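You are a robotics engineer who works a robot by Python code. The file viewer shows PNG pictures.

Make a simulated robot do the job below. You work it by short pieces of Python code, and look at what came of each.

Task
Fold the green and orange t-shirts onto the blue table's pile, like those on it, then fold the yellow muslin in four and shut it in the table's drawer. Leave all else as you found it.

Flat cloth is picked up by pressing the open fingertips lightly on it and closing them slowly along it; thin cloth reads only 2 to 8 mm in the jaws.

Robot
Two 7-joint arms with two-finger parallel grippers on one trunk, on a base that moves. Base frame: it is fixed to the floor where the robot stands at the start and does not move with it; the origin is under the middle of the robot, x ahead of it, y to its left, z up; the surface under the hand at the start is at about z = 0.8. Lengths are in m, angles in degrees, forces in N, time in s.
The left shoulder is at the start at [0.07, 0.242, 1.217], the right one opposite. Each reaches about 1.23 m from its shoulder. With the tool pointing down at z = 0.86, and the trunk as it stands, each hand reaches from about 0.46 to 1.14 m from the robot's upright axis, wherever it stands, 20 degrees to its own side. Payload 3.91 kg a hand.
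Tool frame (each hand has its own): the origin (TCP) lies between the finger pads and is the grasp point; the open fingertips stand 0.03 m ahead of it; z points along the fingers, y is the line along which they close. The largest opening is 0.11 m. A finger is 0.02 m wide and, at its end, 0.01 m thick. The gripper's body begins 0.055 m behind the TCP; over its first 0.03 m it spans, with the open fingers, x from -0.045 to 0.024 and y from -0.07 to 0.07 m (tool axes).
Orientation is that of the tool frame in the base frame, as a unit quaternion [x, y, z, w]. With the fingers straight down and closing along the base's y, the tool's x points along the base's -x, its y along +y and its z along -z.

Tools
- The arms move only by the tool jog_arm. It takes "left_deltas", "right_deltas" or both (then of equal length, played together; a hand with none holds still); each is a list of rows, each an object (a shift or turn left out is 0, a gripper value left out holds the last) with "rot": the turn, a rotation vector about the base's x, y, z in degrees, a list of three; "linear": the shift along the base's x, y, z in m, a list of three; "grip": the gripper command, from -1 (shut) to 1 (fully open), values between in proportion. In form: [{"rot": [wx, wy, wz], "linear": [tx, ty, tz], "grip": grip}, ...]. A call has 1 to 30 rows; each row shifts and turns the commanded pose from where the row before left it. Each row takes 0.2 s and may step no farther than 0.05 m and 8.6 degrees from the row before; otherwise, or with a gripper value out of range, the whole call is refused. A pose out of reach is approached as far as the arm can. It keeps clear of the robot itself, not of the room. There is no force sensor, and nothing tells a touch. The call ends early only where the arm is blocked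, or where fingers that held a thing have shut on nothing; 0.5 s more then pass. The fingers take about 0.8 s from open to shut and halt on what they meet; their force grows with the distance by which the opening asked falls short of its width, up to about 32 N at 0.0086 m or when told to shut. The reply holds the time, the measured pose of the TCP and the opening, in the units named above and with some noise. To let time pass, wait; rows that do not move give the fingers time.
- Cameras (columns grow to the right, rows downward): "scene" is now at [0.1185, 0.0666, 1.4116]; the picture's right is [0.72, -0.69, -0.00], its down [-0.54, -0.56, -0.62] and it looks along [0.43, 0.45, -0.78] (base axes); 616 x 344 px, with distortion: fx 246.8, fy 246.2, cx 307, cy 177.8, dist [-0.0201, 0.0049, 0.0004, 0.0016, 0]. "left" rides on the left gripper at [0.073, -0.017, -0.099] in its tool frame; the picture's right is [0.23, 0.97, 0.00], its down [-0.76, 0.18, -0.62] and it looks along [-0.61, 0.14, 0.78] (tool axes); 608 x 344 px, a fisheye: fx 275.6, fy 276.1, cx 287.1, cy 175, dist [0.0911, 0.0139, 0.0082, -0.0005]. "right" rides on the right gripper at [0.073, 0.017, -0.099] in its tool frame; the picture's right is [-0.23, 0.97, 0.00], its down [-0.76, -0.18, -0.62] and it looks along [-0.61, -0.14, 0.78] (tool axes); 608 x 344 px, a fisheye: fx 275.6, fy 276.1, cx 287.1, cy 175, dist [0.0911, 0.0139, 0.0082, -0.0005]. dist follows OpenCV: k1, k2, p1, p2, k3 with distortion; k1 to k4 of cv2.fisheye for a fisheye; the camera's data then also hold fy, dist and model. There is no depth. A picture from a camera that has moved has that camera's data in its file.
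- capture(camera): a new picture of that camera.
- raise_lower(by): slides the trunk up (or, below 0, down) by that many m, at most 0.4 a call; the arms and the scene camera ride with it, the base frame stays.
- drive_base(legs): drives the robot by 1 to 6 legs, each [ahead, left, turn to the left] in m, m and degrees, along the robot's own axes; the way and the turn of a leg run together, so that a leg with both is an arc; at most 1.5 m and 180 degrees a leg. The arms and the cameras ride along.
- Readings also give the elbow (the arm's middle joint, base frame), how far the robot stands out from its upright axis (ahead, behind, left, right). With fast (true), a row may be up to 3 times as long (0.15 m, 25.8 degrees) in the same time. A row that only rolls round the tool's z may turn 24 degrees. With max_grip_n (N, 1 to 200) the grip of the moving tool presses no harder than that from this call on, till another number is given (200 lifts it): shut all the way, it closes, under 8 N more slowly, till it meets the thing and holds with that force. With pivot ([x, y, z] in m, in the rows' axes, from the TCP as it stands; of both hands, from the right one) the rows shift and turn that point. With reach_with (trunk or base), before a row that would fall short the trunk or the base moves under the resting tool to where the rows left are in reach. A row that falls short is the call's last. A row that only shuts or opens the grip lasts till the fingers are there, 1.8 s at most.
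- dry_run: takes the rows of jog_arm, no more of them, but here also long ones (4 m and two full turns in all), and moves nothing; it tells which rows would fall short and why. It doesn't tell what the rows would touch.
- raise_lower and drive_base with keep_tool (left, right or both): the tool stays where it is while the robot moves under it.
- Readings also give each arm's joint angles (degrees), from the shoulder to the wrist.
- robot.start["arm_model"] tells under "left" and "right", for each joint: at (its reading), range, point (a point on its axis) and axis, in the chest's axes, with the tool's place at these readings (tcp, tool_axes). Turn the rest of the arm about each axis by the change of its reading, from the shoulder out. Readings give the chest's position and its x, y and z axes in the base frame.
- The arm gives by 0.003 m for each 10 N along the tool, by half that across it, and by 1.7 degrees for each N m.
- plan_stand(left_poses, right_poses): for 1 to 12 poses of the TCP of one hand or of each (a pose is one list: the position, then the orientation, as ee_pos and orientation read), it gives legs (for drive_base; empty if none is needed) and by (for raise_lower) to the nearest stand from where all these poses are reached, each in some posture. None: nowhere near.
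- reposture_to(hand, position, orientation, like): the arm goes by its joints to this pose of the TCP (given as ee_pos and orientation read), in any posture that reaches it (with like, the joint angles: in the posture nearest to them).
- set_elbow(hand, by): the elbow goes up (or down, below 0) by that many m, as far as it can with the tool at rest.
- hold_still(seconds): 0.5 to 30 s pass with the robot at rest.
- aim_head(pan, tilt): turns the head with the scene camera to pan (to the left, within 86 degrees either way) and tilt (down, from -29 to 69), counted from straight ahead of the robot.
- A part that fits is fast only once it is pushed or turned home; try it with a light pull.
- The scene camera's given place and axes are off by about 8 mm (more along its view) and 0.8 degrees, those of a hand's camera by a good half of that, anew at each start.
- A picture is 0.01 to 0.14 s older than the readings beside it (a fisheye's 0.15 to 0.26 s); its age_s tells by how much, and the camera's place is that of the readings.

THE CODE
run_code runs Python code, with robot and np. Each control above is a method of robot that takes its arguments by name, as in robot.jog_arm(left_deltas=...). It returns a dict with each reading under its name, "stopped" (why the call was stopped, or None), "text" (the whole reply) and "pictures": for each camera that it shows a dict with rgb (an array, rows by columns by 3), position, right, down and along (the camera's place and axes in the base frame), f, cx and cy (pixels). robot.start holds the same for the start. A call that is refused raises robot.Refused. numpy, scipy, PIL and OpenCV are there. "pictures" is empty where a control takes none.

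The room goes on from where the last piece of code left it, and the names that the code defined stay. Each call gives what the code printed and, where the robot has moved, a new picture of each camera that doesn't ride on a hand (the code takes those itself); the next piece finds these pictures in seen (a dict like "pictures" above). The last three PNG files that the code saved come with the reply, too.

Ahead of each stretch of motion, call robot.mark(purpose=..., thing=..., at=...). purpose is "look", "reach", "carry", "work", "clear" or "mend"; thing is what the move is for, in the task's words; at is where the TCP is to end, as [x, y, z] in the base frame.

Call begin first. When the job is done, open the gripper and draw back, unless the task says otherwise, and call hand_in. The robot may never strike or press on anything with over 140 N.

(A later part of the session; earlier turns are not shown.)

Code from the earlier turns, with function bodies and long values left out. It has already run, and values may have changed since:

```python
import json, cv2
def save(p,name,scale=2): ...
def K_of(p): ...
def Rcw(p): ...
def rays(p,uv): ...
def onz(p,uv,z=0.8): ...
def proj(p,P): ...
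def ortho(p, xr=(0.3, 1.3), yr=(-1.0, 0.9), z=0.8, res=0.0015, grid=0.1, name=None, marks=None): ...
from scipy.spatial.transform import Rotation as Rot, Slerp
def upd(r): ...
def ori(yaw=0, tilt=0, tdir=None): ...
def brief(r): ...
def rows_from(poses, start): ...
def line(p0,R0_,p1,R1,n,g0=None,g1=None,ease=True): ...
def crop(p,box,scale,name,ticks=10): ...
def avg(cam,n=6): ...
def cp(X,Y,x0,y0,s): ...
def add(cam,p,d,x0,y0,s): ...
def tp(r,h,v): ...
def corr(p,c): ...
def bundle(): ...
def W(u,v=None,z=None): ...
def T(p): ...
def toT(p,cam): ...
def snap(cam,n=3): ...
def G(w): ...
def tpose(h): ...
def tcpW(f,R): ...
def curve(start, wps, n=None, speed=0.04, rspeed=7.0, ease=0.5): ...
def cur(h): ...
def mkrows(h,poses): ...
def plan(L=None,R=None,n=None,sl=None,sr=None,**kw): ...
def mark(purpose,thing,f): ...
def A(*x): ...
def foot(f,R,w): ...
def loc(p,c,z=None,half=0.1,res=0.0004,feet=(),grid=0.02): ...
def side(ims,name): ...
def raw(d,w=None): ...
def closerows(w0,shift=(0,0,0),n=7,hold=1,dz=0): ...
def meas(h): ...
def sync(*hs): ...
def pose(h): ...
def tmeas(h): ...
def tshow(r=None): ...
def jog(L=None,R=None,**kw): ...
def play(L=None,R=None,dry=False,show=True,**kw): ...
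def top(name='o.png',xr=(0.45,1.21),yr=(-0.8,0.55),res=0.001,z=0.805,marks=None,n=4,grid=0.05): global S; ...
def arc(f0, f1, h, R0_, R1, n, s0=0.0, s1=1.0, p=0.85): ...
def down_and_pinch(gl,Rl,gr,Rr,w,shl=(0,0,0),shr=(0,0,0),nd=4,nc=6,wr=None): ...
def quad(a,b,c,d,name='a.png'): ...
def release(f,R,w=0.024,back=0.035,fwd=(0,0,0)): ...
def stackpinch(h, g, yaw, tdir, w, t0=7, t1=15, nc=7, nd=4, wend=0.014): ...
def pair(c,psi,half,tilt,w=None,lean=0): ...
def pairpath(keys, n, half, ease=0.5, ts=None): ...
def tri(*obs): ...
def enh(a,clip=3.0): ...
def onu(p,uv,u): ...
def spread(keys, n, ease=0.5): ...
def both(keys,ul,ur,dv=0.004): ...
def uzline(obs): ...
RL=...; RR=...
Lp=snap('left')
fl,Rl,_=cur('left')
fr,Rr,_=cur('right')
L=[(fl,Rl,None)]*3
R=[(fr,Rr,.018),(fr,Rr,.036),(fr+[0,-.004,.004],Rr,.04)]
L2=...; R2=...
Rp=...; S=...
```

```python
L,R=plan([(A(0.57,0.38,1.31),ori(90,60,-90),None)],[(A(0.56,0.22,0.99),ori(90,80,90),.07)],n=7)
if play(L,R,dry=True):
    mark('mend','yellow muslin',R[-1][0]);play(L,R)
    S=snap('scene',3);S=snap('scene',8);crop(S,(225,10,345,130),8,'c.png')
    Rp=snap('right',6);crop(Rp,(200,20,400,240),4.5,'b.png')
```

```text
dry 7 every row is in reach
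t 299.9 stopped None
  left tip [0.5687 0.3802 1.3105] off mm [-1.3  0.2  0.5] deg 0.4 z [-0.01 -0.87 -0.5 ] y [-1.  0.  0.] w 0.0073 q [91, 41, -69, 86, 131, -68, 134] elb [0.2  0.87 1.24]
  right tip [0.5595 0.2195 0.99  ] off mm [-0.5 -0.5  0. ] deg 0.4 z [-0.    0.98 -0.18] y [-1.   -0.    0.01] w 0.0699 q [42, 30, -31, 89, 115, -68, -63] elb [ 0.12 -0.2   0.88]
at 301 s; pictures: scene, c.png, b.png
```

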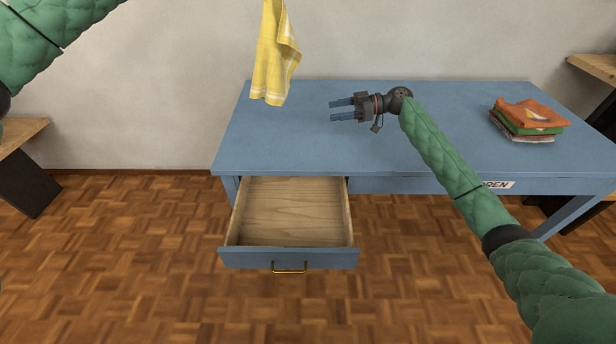

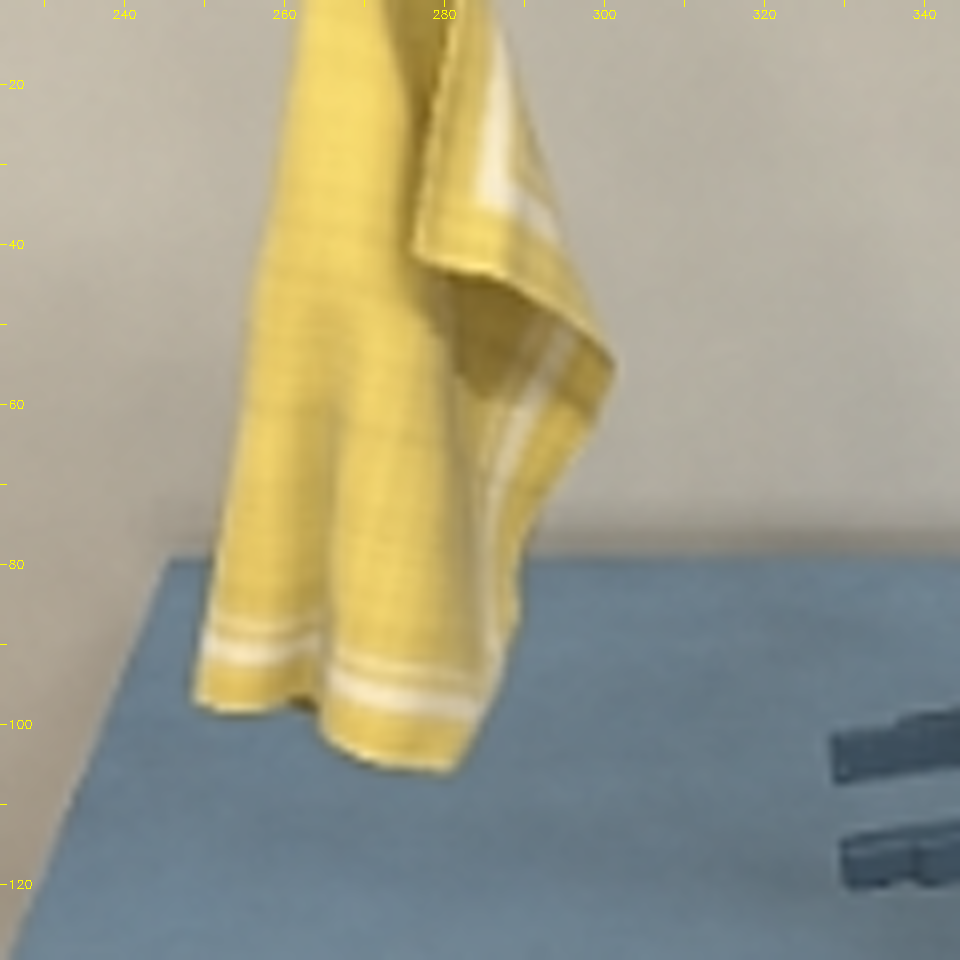

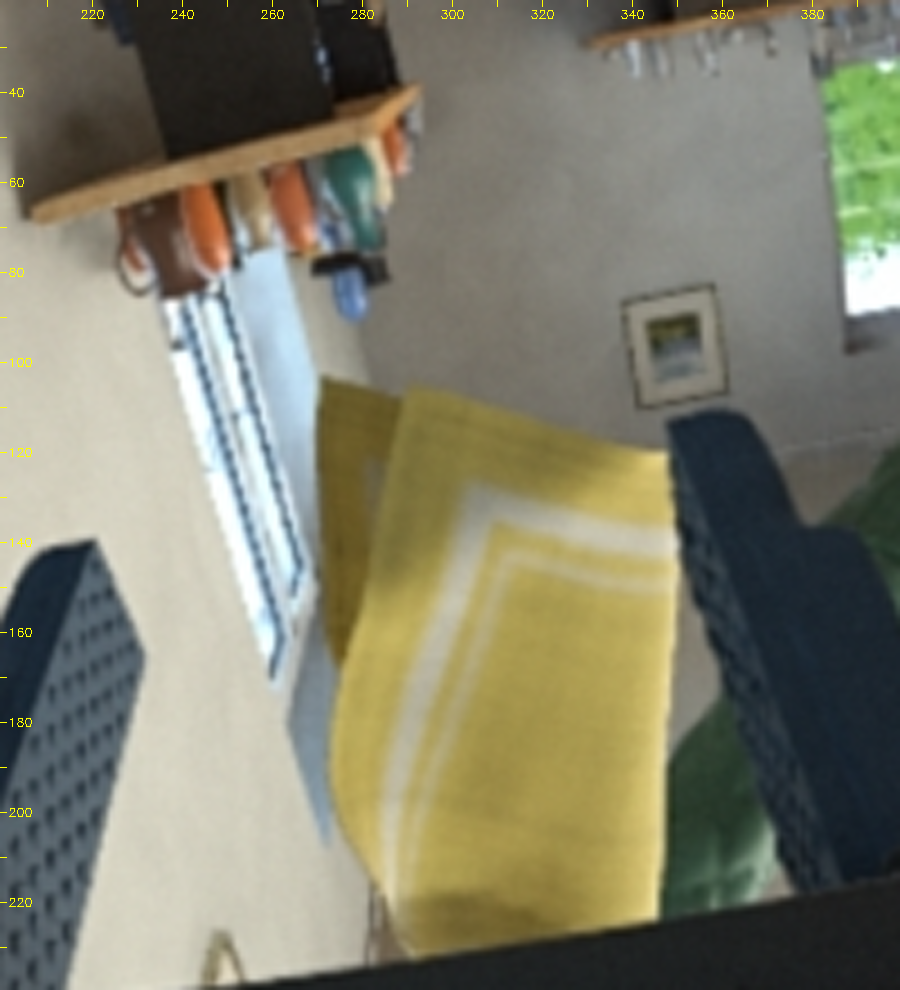

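```python
Rp=snap('right',10);S=snap('scene',14);crop(enh(S['rgb'],2),(240,55,310,115),14,'c.png',ticks=5)
for a in [(291,105.5),(271,103.5)]:
    d=rays(Rp,a)[0];print(a)
    for v in np.arange(0.32,0.47,0.02):
        P=Rp['position']+d*(v-Rp['position'][1])/d[1];print('  ',P.round(3),proj(S,P)[0].round(1))
print('stripe corner',tri((Rp,(304,128)),(S,(283.5,99.5))))
```

```text
(291, 105.5)
   [0.561 0.32  0.997] [298.5 109.6]
   [0.562 0.34  1.002] [292.4 107.9]
   [0.564 0.36  1.007] [286.2 106.3]
   [0.566 0.38  1.012] [280.  104.7]
   [0.567 0.4   1.017] [273.7 103.1]
   [0.569 0.42  1.022] [267.4 101.4]
   [0.57  0.44  1.026] [261.1  99.8]
   [0.572 0.46  1.031] [254.7  98.2]
(271, 103.5)
   [0.578 0.32  0.992] [298.7 108.4]
   [0.581 0.34  0.996] [292.7 106.7]
   [0.584 0.36  1.   ] [286.7 105. ]
   [0.587 0.38  1.005] [280.6 103.3]
   [0.59  0.4   1.009] [274.6 101.7]
   [0.593 0.42  1.013] [268.5 100. ]
   [0.596 0.44  1.018] [262.4  98.3]
   [0.599 0.46  1.022] [256.4  96.6]
stripe corner (array([0.556 , 0.3662, 1.036 ]), [0.3, 0.3])
at 301 s; pictures: c.png
```

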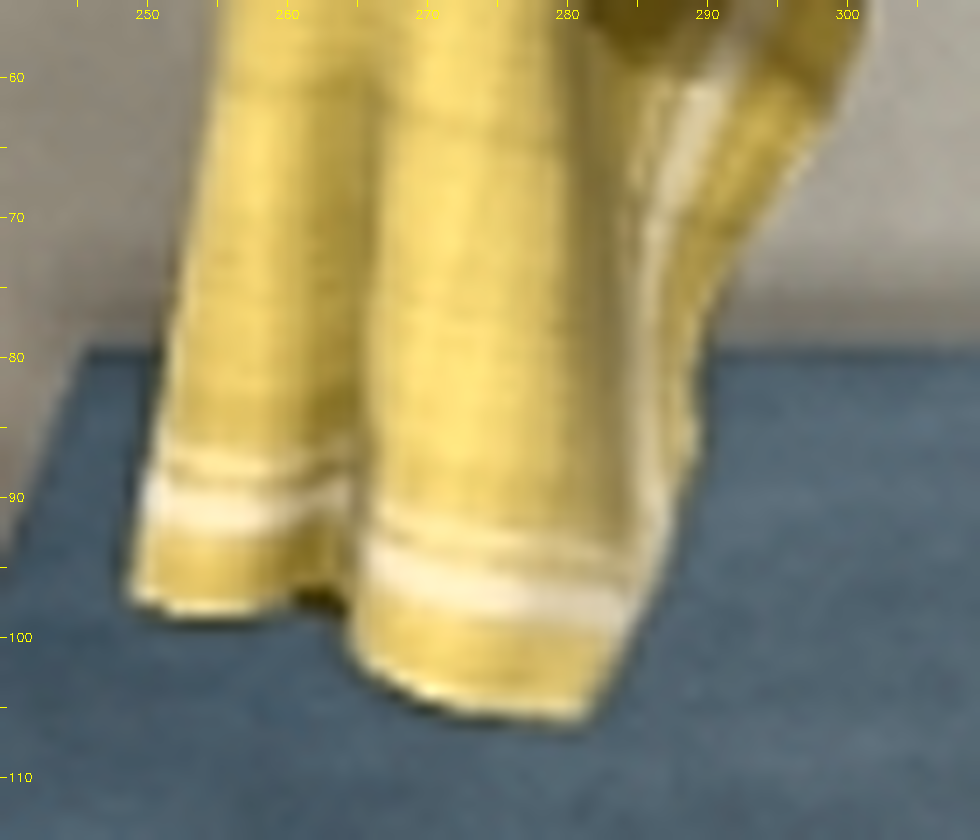

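```python
def tool(head,elev,roll=0):
    # fingers point along heading/elevation; camera side below at roll 0
    h=np.radians(head);e=np.radians(elev)
    z=A(np.cos(h)*np.cos(e),np.sin(h)*np.cos(e),np.sin(e));x=A(np.cos(h)*np.sin(e),np.sin(h)*np.sin(e),-np.cos(e))
    return Rot.from_matrix(np.c_[x,np.cross(z,x),z])*Rot.from_euler('z',roll,degrees=True)
print(np.degrees((tool(90,-10)*ori(90,80,90).inv()).magnitude()))
Rprev=Rp
Rg=tool(130,18);gc=A(0.572,0.392,1.022);pre=gc-0.085*Rg.apply([0,0,1])
_,R=plan(None,[(pre,Rg,.085)])
_,R3=plan(None,[(gc,Rg,None)],sr=R[-1],n=3)
if play(None,R+R3,dry=True):
    mark('mend','yellow muslin',gc);play(None,R)
    Rp=snap('right',8);crop(Rp,(190,20,410,240),4.5,'b.png')
```

```text
7.7907360686059e-15
dry 11 every row is in reach
t 302.7 stopped None
  left tip [0.5686 0.3806 1.3103] off mm [-1.4  0.6  0.3] deg 0.5 z [-0.01 -0.87 -0.5 ] y [-1.    0.01  0.  ] w 0.0073 q [91, 41, -69, 86, 131, -68, 134] elb [0.2  0.87 1.24]
  right tip [0.624  0.3289 0.9964] off mm [ 0.  -1.2  0.6] deg 0.3 z [-0.61  0.73  0.31] y [-0.77 -0.64 -0.  ] w 0.0849 q [61, 4, -39, 34, 144, -112, -85] elb [0.26 0.04 0.98]
at 304 s; pictures: scene, b.png
```

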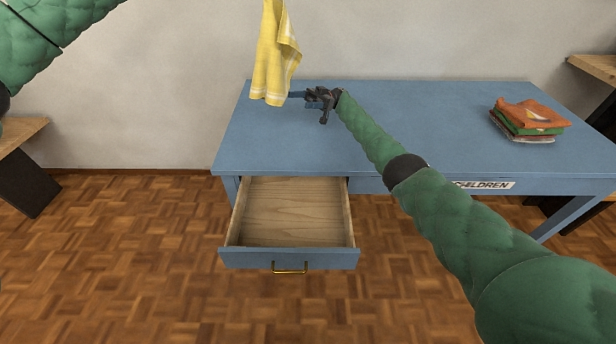

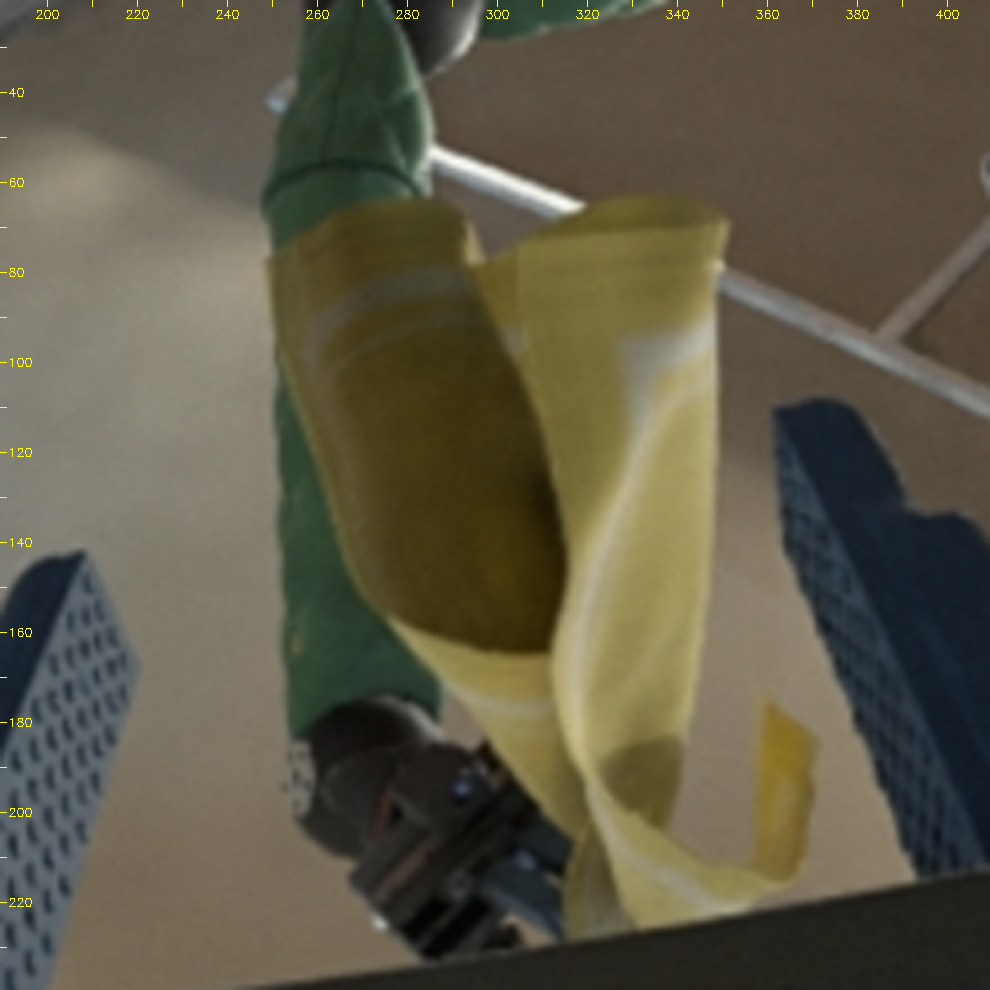

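```python
tshow()
```

```text
t 302.7 stopped None
  left tip [0.5686 0.3806 1.3103] off mm [-1.4  0.6  0.3] deg 0.5 z [-0.01 -0.87 -0.5 ] y [-1.    0.01  0.  ] w 0.0073 q [91, 41, -69, 86, 131, -68, 134] elb [0.2  0.87 1.24]
  right tip [0.624  0.3289 0.9964] off mm [ 0.  -1.2  0.6] deg 0.3 z [-0.61  0.73  0.31] y [-0.77 -0.64 -0.  ] w 0.0849 q [61, 4, -39, 34, 144, -112, -85] elb [0.26 0.04 0.98]
at 304 s; pictures: none, as the robot has not moved
```

```python
print(tri((Rprev,(271,103.5)),(Rp,(248.5,77))), tri((Rprev,(291,105.5)),(Rp,(304.5,73))))
Rn=snap('right',4);Sn=snap('scene',4);Ln=snap('left',3)
crop(Rn,(150,0,450,260),3,'a.png',20)
uv=proj(Sn,[0.57,0.38,1.15])[0];print(uv)
crop(Sn,(int(uv[0])-110,0,int(uv[0])+110,220),4,'b.png',10)
crop(Ln,(0,0,608,344),2,'c.png',20)
```

```text
(array([0.5906, 0.4112, 1.0102]), [1.5, 1.5]) (array([0.5644, 0.3733, 1.0094]), [1.0, 1.0])
[277.16264128  60.36959486]
at 304 s; pictures: a.png, b.png, c.png
```

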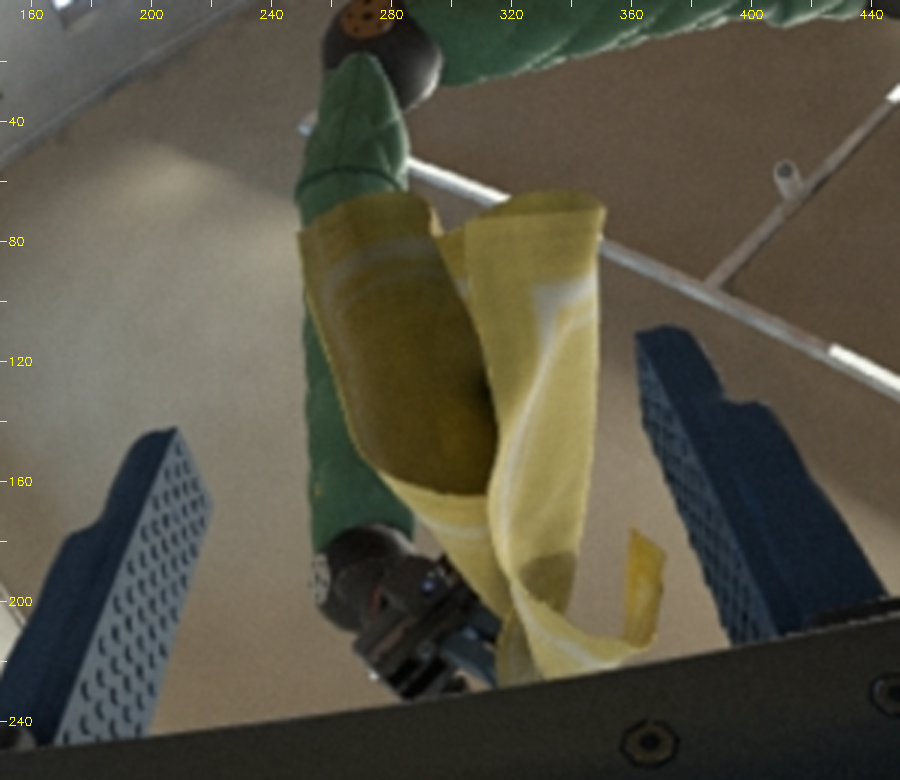

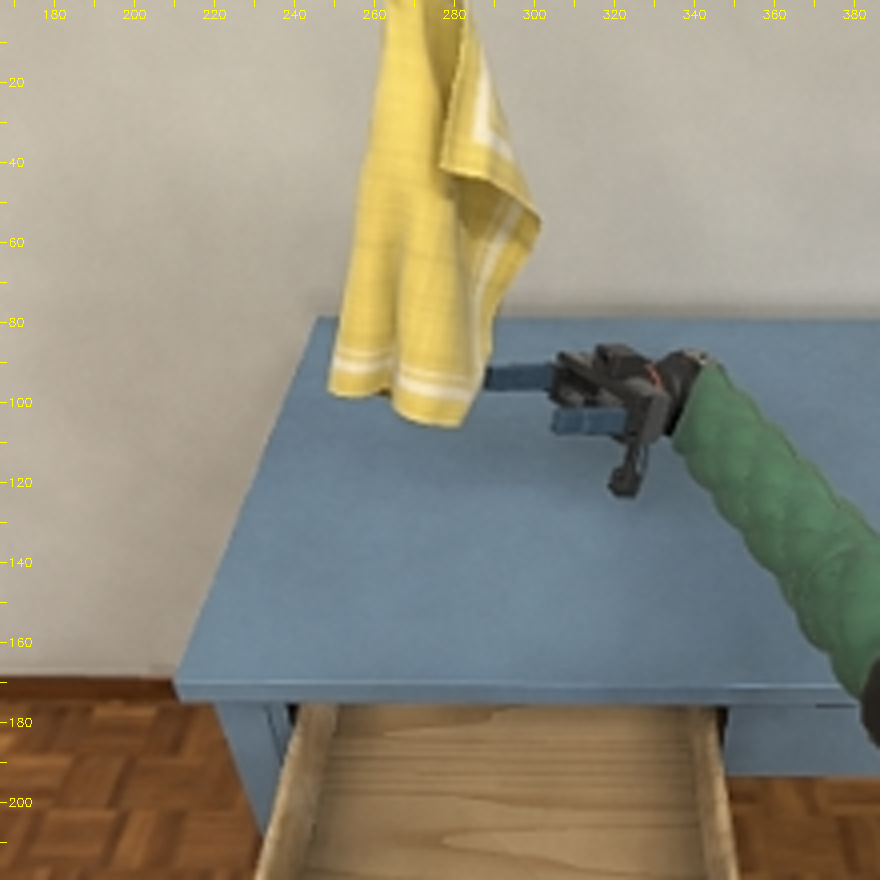

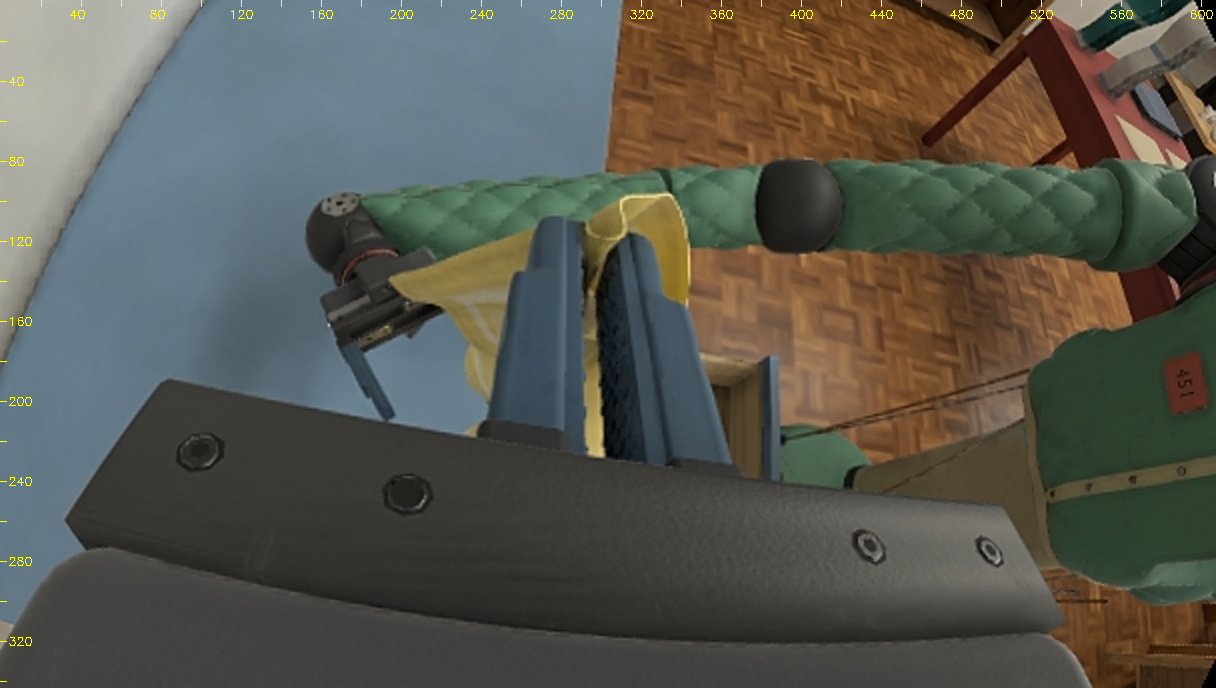

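```python
for uv in [(248.5,77),(260,68),(275,64),(290,64),(293,70),(296,78),(304.5,75),(304.5,73),(320,70),(337,69),(351,69),(345,64),(330,63),(315,66)]:
    print(uv,np.round(onz(Rn,[uv],1.01),3))
crop(Rn,(230,40,380,150),7,'a.png',10)
crop(Rprev,(230,60,380,170),7,'b.png',10)
print(Rn['position'],Rprev['position'])
```

```text
(248.5, 77) [[0.589 0.413 1.01 ]]
(260, 68) [[0.576 0.413 1.01 ]]
(275, 64) [[0.566 0.405 1.01 ]]
(290, 64) [[0.56  0.394 1.01 ]]
(293, 70) [[0.564 0.386 1.01 ]]
(296, 78) [[0.57  0.376 1.01 ]]
(304.5, 75) [[0.564 0.373 1.01 ]]
(304.5, 73) [[0.563 0.375 1.01 ]]
(320, 70) [[0.554 0.367 1.01 ]]
(337, 69) [[0.546 0.357 1.01 ]]
(351, 69) [[0.541 0.348 1.01 ]]
(345, 64) [[0.538 0.355 1.01 ]]
(330, 63) [[0.543 0.366 1.01 ]]
(315, 66) [[0.552 0.374 1.01 ]]
[0.673086   0.24004118 0.88263836] [0.54086276 0.07672248 0.93833723]
at 304 s; pictures: a.png, b.png
```

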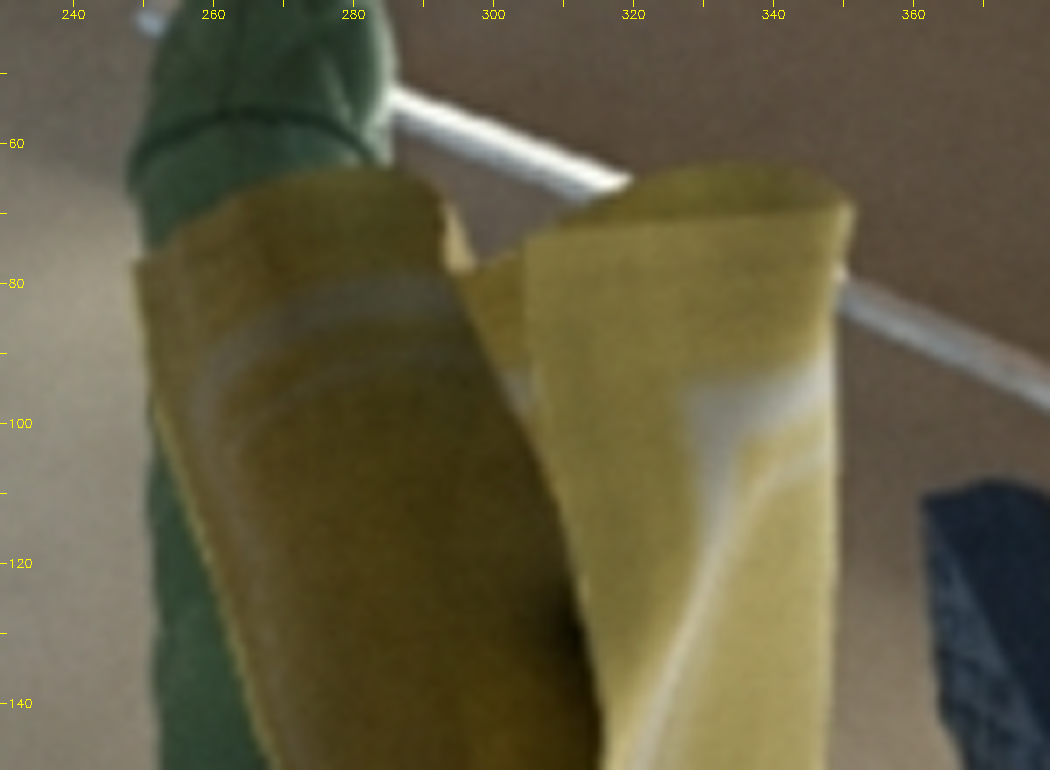

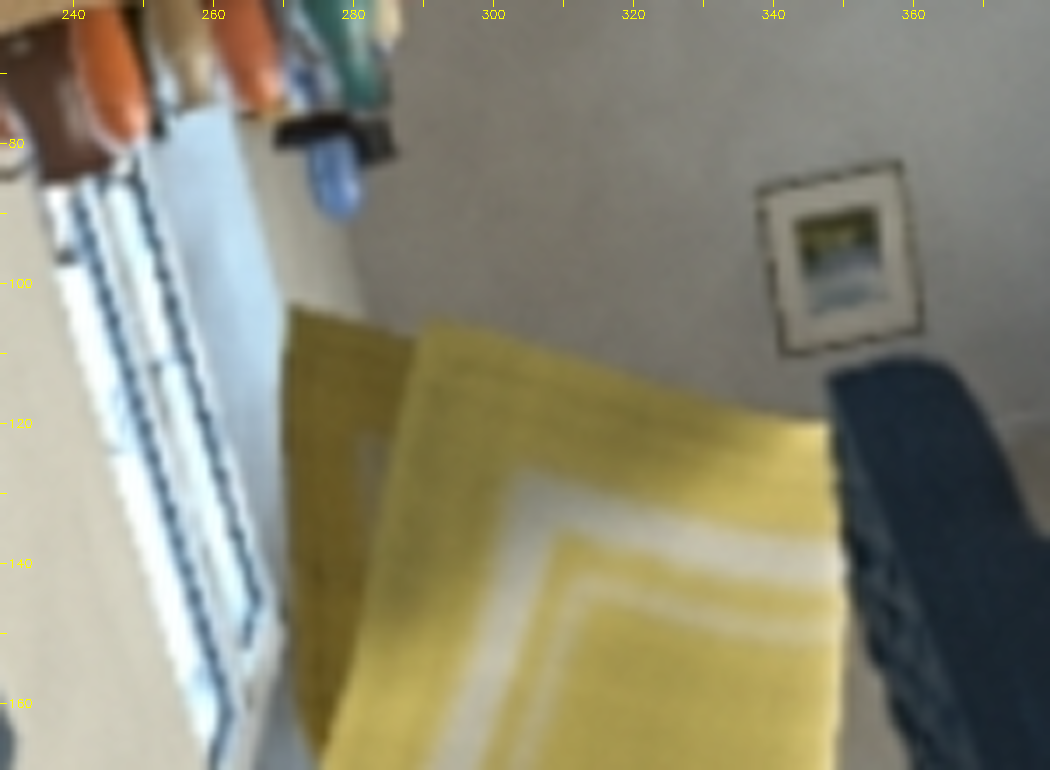

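```python
print('near',tri((Sn,(281.5,106)),(Rn,(304.5,73)),(Rprev,(291,105.5))))
print('B',tri((Sn,(265,102.5)),(Rn,(351,69))))
def cmatch(pa,uva,pb,curveb):
    best=None
    cb=np.array(curveb,float);t=np.linspace(0,len(cb)-1,200)
    cs=np.c_[np.interp(t,range(len(cb)),cb[:,0]),np.interp(t,range(len(cb)),cb[:,1])]
    for c in cs:
        x,e=tri((pa,uva),(pb,c))
        if best is None or sum(e)<best[0]: best=(sum(e),x,c)
    return best
for uv in [(304.5,73),(315,71.5),(325,70.5),(337,69.5),(350,69)]:
    print(uv,cmatch(Rn,uv,Sn,[(281.5,106),(275,106),(270,105),(265,102.5)]))
crop(Sn,(235,70,305,120),14,'a.png',5)
for P in [(0.5906,0.4112,1.0102),(0.5644,0.3733,1.0094)]: print(proj(Sn,P))
```

```text
near (array([0.5636, 0.3755, 1.0098]), [1.6, 1.1, 1.8])
B (array([0.4651, 0.4091, 1.0795]), [2.4, 2.4])
(304.5, 73) (1.4, array([0.5615, 0.3762, 1.0104]), array([281.5, 106. ]))
(315, 71.5) (0.6, array([0.5516, 0.3752, 1.0157]), array([281.5, 106. ]))
(325, 70.5) (0.0, array([0.5416, 0.3742, 1.0213]), array([281.5, 106. ]))
(337, 69.5) (0.0, array([0.5268, 0.3745, 1.03  ]), array([280.81407035, 106.        ]))
(350, 69) (0.0, array([0.5103, 0.3737, 1.0397]), array([280.42211055, 106.        ]))
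[[271.68085075 101.18662394]]
[[282.56521232 105.59967668]]
at 304 s; pictures: a.png
```

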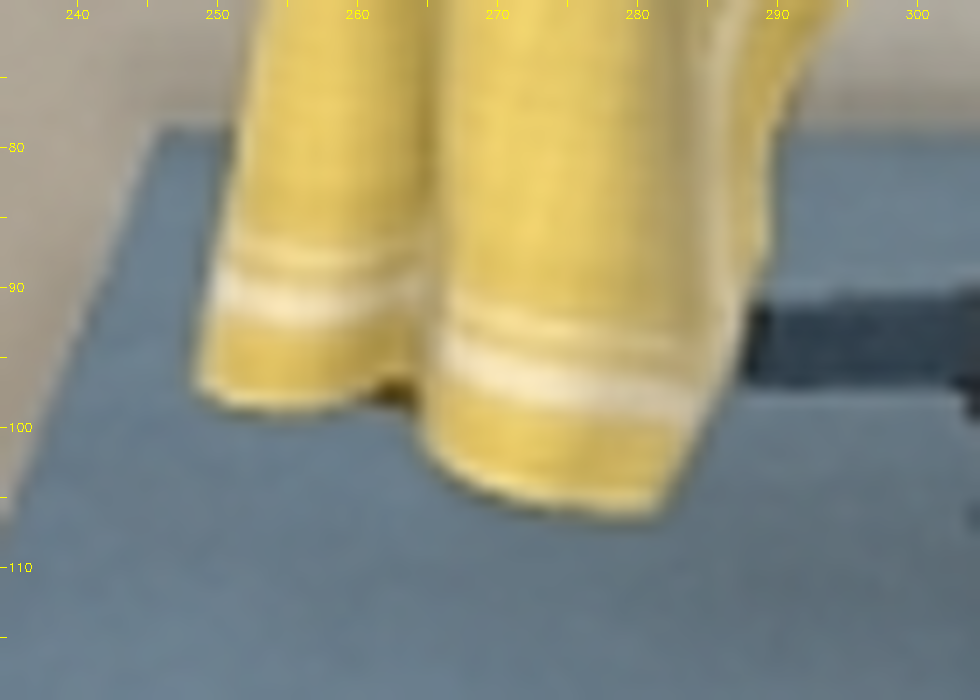

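```python
am=robot.start['arm_model']
print([j['range'] for j in am['right']['joints']] if 'joints' in am['right'] else am['right'])
c0=A(0.577,0.393,1.010)
for hd in [140,145,150]:
    R_=tool(hd,18);z=R_.apply([0,0,1])
    g=c0+z*0.018+A(0,0,0.008)
    _,Rr=plan(None,[(g-z*0.045,R_,0.10),(g,R_,0.10)])
    print(hd,g.round(3));play(None,Rr,dry=True)
```

```text
{'at': [67.31, 8.23, -72.13, 77.83, 64.5, -97.97, 64.14], 'range': [[-66.0, 170.0], [-23.0, 147.0], [-147.0, 147.0], [2.0, 144.0], [-164.0, 164.0], [-115.0, 115.0], [-172.0, 172.0]], 'point': [[0.0603, -0.1617, 0.0005], [0.0603, -0.2483, 0.0], [0.2089, -0.2713, -0.0608], [0.5647, -0.2898, -0.194], [0.6647, -0.1601, -0.1851], [0.8107, 0.142, -0.1333], [0.8115, 0.1424, -0.1882]], 'axis': [[0.0, -1.0, -0.0048], [-0.3783, 0.0044, -0.9257], [0.9162, -0.1412, -0.3751], [0.3194, -0.308, 0.8962], [0.4298, 0.8899, 0.1527], [0.8998, -0.4363, 0.0097], [0.0149, 0.0085, -0.9999]], 'slides': [False, False, False, False, False, False, False], 'tcp': [0.8135, 0.1436, -0.3232], 'tool_axes': [[-0.9999, 0.0002, -0.0149], [0.0, 1.0, 0.0085], [0.0149, 0.0085, -0.9999]]}
140 [0.564 0.404 1.024]
dry 3 right hand would fall short: row 1 (row 1: joint 5, 6 at its end (1 is at the shoulder); short by 0.014 m and 2.0 degrees; another posture of the arm reaches the last pose; with reach_with the robot looks for a place from which the rows are in reach)
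145 [0.563 0.403 1.024]
dry 4 right hand would fall short: row 1, 2 (row 1: joint 6 at its end (1 is at the shoulder); short by 0.015 m and 4.0 degrees; the last pose is in reach with the trunk moved by -0.05 m; with reach_with the robot looks for a place from which the rows are in reach)
150 [0.562 0.402 1.024]
dry 5 right hand would fall short: row 1, 2, 3 (row 1: joint 5, 6 at its end (1 is at the shoulder); short by 0.007 m and 3.0 degrees; the last pose is in reach with the trunk moved by -0.15 m; with reach_with the robot looks for a place from which the rows are in reach)
at 304 s; pictures: scene
```

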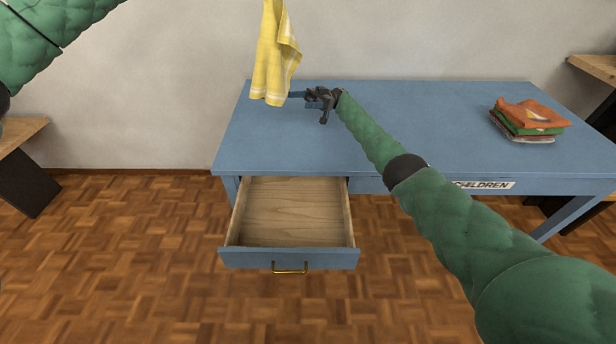

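```python
fl,Rl,wl=cur('left')
Rl2=Rot.from_euler('z',-18,degrees=True)*Rl
fr,Rr_,wr=cur('right')
L,R=plan([(fl,Rl2,None)],[(fr+Rr_.apply([0,0,0.012])+A(0,0,0.004),Rr_,0.10)],n=6)
if play(L,R,dry=True):
    mark('reach','yellow muslin, both lower corners',A(0.57,0.40,1.02))
    play(L,R)
    robot.hold_still(seconds=0.8)
Rn2=snap('right',4);Sn2=snap('scene',4)
crop(Rn2,(170,20,430,220),4,'a.png',10)
crop(Sn2,(235,0,335,130),7,'b.png',5)
```

```text
dry 6 every row is in reach
t 307.1 stopped None
  left tip [0.5685 0.3794 1.3108] off mm [-1.5 -0.6  0.8] deg 0.1 z [-0.27 -0.82 -0.5 ] y [-0.95  0.31  0.  ] w 0.0072 q [90, 35, -66, 76, 138, -85, 121] elb [0.23 0.82 1.24]
  right tip [0.616  0.3392 1.0032] off mm [-0.6  0.3 -0.3] deg 0.2 z [-0.61  0.73  0.31] y [-0.76 -0.64  0.  ] w 0.1009 q [60, 5, -38, 38, 144, -110, -83] elb [0.26 0.04 0.98]
at 308 s; pictures: scene, a.png, b.png
```

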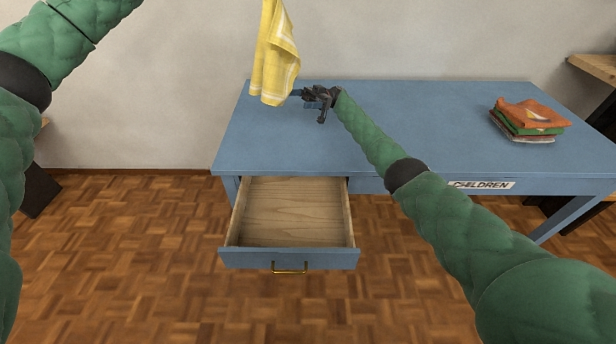

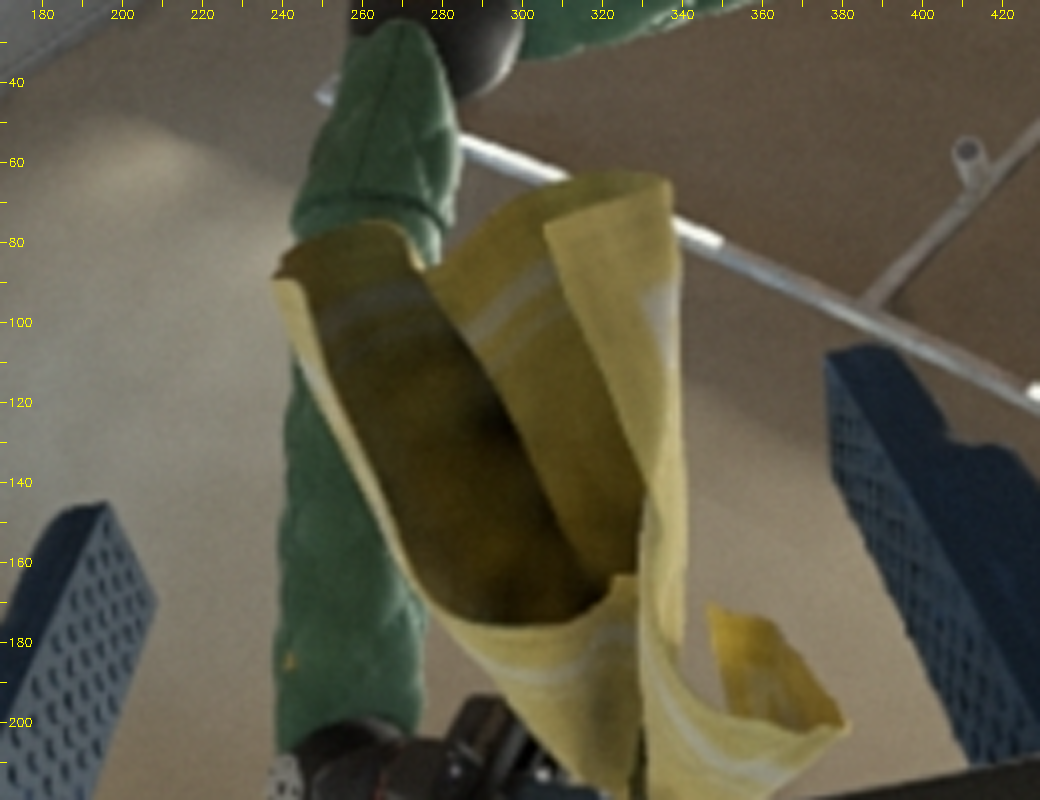

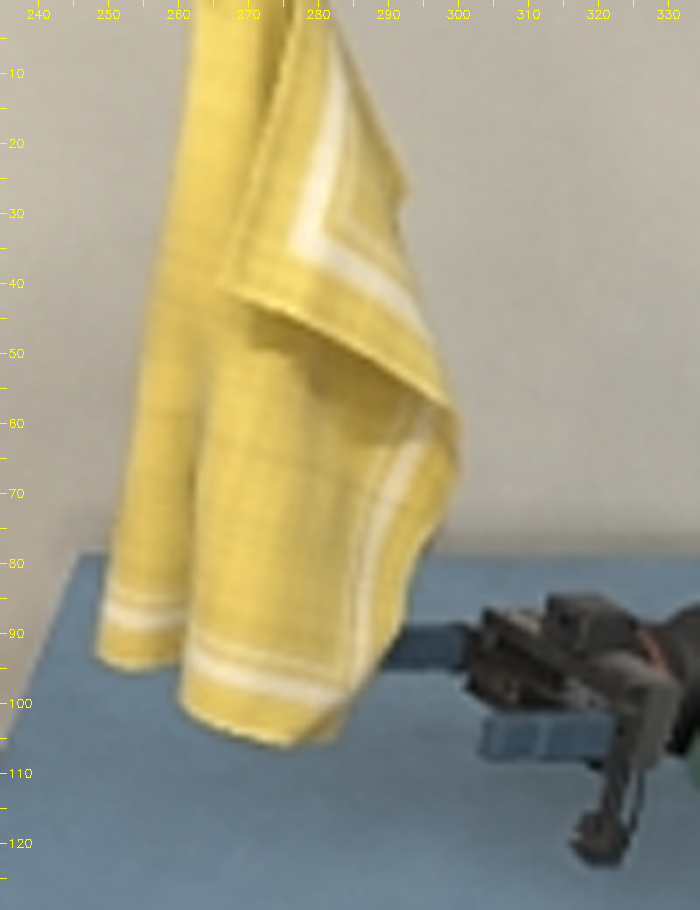

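```python
near,e=tri((Sn2,(282,105.5)),(Rn2,(305.5,76)));print(near,e)
far=onz(Rn2,[(245,90)],1.0102)[0];print(far.round(4),proj(Sn2,far))
farb=onz(Rn2,[(238,89)],1.0102)[0];print(farb.round(4))
fr,Rr_,wr=cur('right')
for P in [near,far,farb]: print(Rr_.inv().apply(P-fr).round(4))
```

```text
[0.5626 0.3745 1.011 ] [0.3, 0.3]
[0.5976 0.4023 1.0102] [[274.44704151 100.08901146]]
[0.5997 0.4085 1.0102]
[0.012  0.0184 0.0614]
[ 0.0124 -0.0263  0.06  ]
[ 0.0134 -0.0318  0.0632]
at 308 s; pictures: none, as the robot has not moved
```

```python
cm=(near+far)/2+Rr_.apply([0,-0.002,0])
for hd,el in [(130,18),(130,25),(130,32),(128,38)]:
    R_=tool(hd,el)
    g=cm+R_.apply([-0.010,0,0.021])
    _,Rr=plan(None,[(g-R_.apply([0,0,0.04]),R_,0.10),(g,R_,0.10)],n=6)
    print(hd,el,g.round(3));play(None,Rr,dry=True)
```

```text
130 18 [0.571 0.403 1.027]
dry 6 every row is in reach
130 25 [0.572 0.401 1.029]
dry 6 every row is in reach
130 32 [0.574 0.399 1.03 ]
dry 6 every row is in reach
128 38 [0.575 0.398 1.031]
dry 6 every row is in reach
at 308 s; pictures: scene
```

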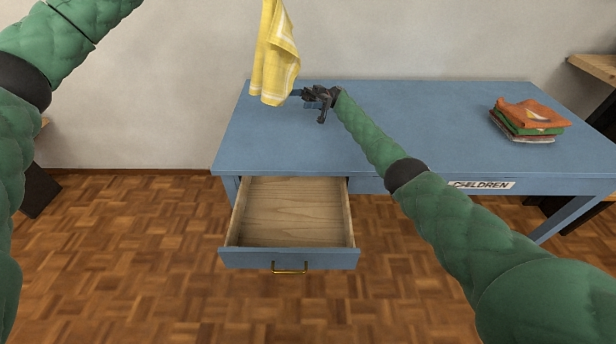

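```python
Rg=tool(129,38)
gc=cm+Rg.apply([-0.008,0,0.023])
_,Rr=plan(None,[(gc-Rg.apply([0,0,0.042]),tool(129,33),0.10),(gc,Rg,0.095)],n=7)
if play(None,Rr,dry=True):
    mark('reach','yellow muslin, both lower corners',gc)
    play(None,Rr)
Rn3=snap('right',4);Sn3=snap('scene',4)
crop(Rn3,(160,40,440,250),4,'a.png',10)
crop(Sn3,(235,20,335,140),7,'b.png',5)
for P in [near,far]: print(proj(Rn3,P))
```

```text
dry 7 every row is in reach
t 310.5 stopped None
  left tip [0.569  0.38   1.3101] off mm [-1.  -0.   0.1] deg 0.1 z [-0.27 -0.82 -0.5 ] y [-0.95  0.31  0.  ] w 0.0072 q [90, 35, -66, 76, 138, -84, 120] elb [0.23 0.82 1.24]
  right tip [0.5729 0.4002 1.031 ] off mm [-0.5  0.3 -0.1] deg 0.5 z [-0.49  0.61  0.62] y [-0.77 -0.63  0.01] w 0.0939 q [48, -2, -24, 51, 147, -100, -74] elb [0.2  0.09 0.88]
[[330.83365095 140.21821656]]
[[237.85576733 159.56847206]]
at 311 s; pictures: scene, a.png, b.png
```

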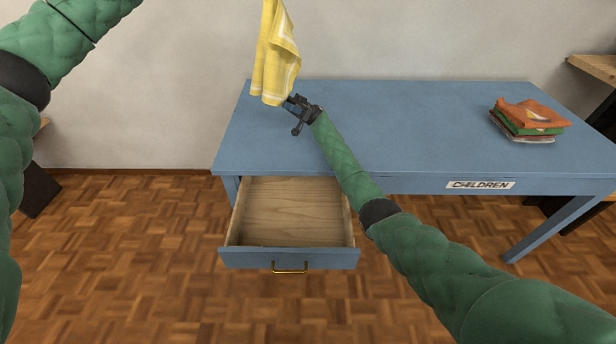

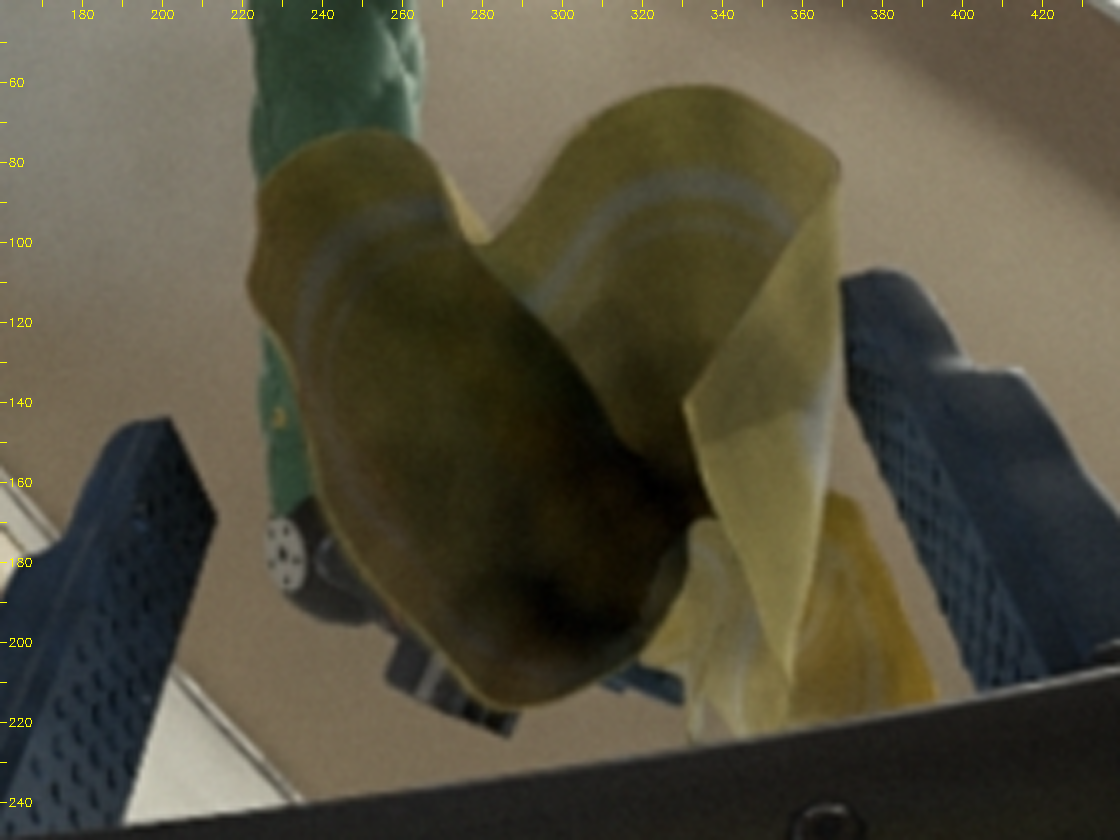

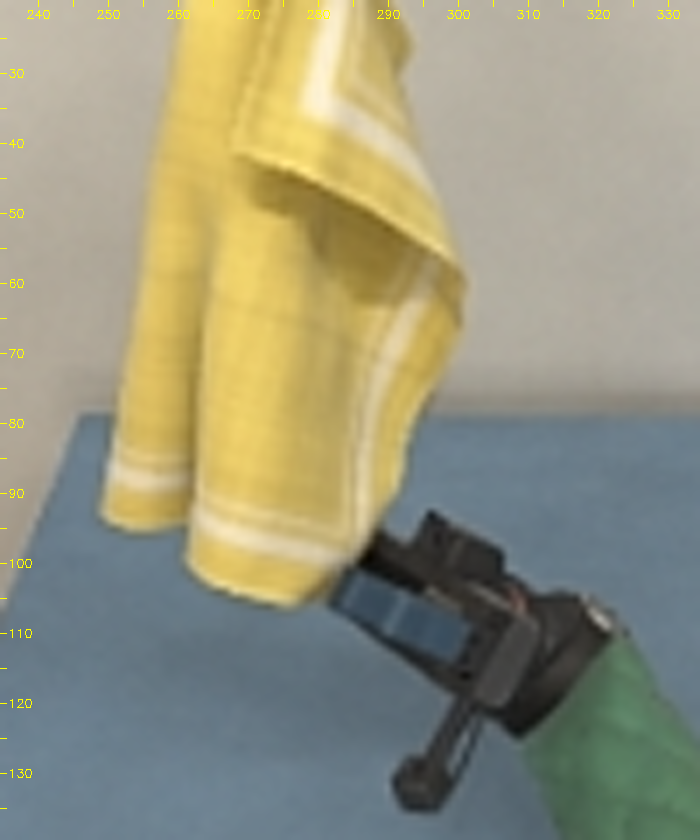

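```python
fr,Rr_,wr=cur('right')
for a in [(245,90),(238,89),(243,82)]:
    for b in [(222,111),(225,86),(231,128)]:
        x,e=tri((Rn2,a),(Rn3,b));print(a,b,x,e,Rr_.inv().apply(x-fr).round(3))
x,e=tri((Rn2,(305.5,76)),(Rn3,(331,140)));print(x,e,Rr_.inv().apply(x-fr).round(3))
for a,b in [((277,87),(281,100)),((283,176),(282,214)),((323,163),(333,169))]:
    x,e=tri((Rn2,a),(Rn3,b));print(a,b,x,e,Rr_.inv().apply(x-fr).round(3))
def enh2(p,box,s,name,g=0.55):
    a=(255*(p['rgb']/255.)**g).astype(np.uint8);crop(a,box,s,name,10)
Rn3=snap('right',10)
enh2(Rn3,(200,60,320,220),6,'a.png');enh2(Rn2,(220,60,340,190),7,'b.png')
Ln3=snap('left',6);crop(Ln3,(150,60,400,260),4,'c.png',10)
```

```text
(245, 90) (222, 111) [0.5806 0.4475 1.0427] [3.2, 3.2] [ 0.011 -0.036  0.033]
(245, 90) (225, 86) [0.5627 0.4843 1.0728] [1.7, 1.7] [ 0.012 -0.045  0.083]
(245, 90) (231, 128) [0.5872 0.4277 1.0293] [0.8, 0.8] [ 0.009 -0.028  0.009]
(238, 89) (222, 111) [0.583  0.4487 1.0404] [0.0, 0.0] [ 0.012 -0.038  0.031]
(238, 89) (225, 86) [0.5661 0.4842 1.0685] [2.2, 2.2] [ 0.014 -0.047  0.078]
(238, 89) (231, 128) [0.5895 0.4282 1.0265] [2.1, 2.1] [ 0.011 -0.03   0.006]
(243, 82) (222, 111) [0.5822 0.4385 1.0284] [2.1, 2.1] [ 0.017 -0.031  0.018]
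(243, 82) (225, 86) [0.5667 0.4696 1.0525] [0.6, 0.6] [ 0.019 -0.039  0.059]
(243, 82) (231, 128) [0.5882 0.421  1.0171] [0.0, 0.0] [ 0.015 -0.025 -0.003]
[0.5624 0.3747 1.0116] [0.1, 0.1] [ 0.007  0.024 -0.022]
(277, 87) (281, 100) [0.5521 0.4299 1.0532] [1.5, 1.5] [ 0.005 -0.002  0.042]
(283, 176) (282, 214) [0.6077 0.3852 1.099 ] [2.4, 2.4] [-0.074 -0.017  0.016]
(323, 163) (333, 169) [0.5505 0.3888 1.1468] [1.1, 1.1] [-0.088  0.025  0.076]
at 311 s; pictures: a.png, b.png, c.png
```

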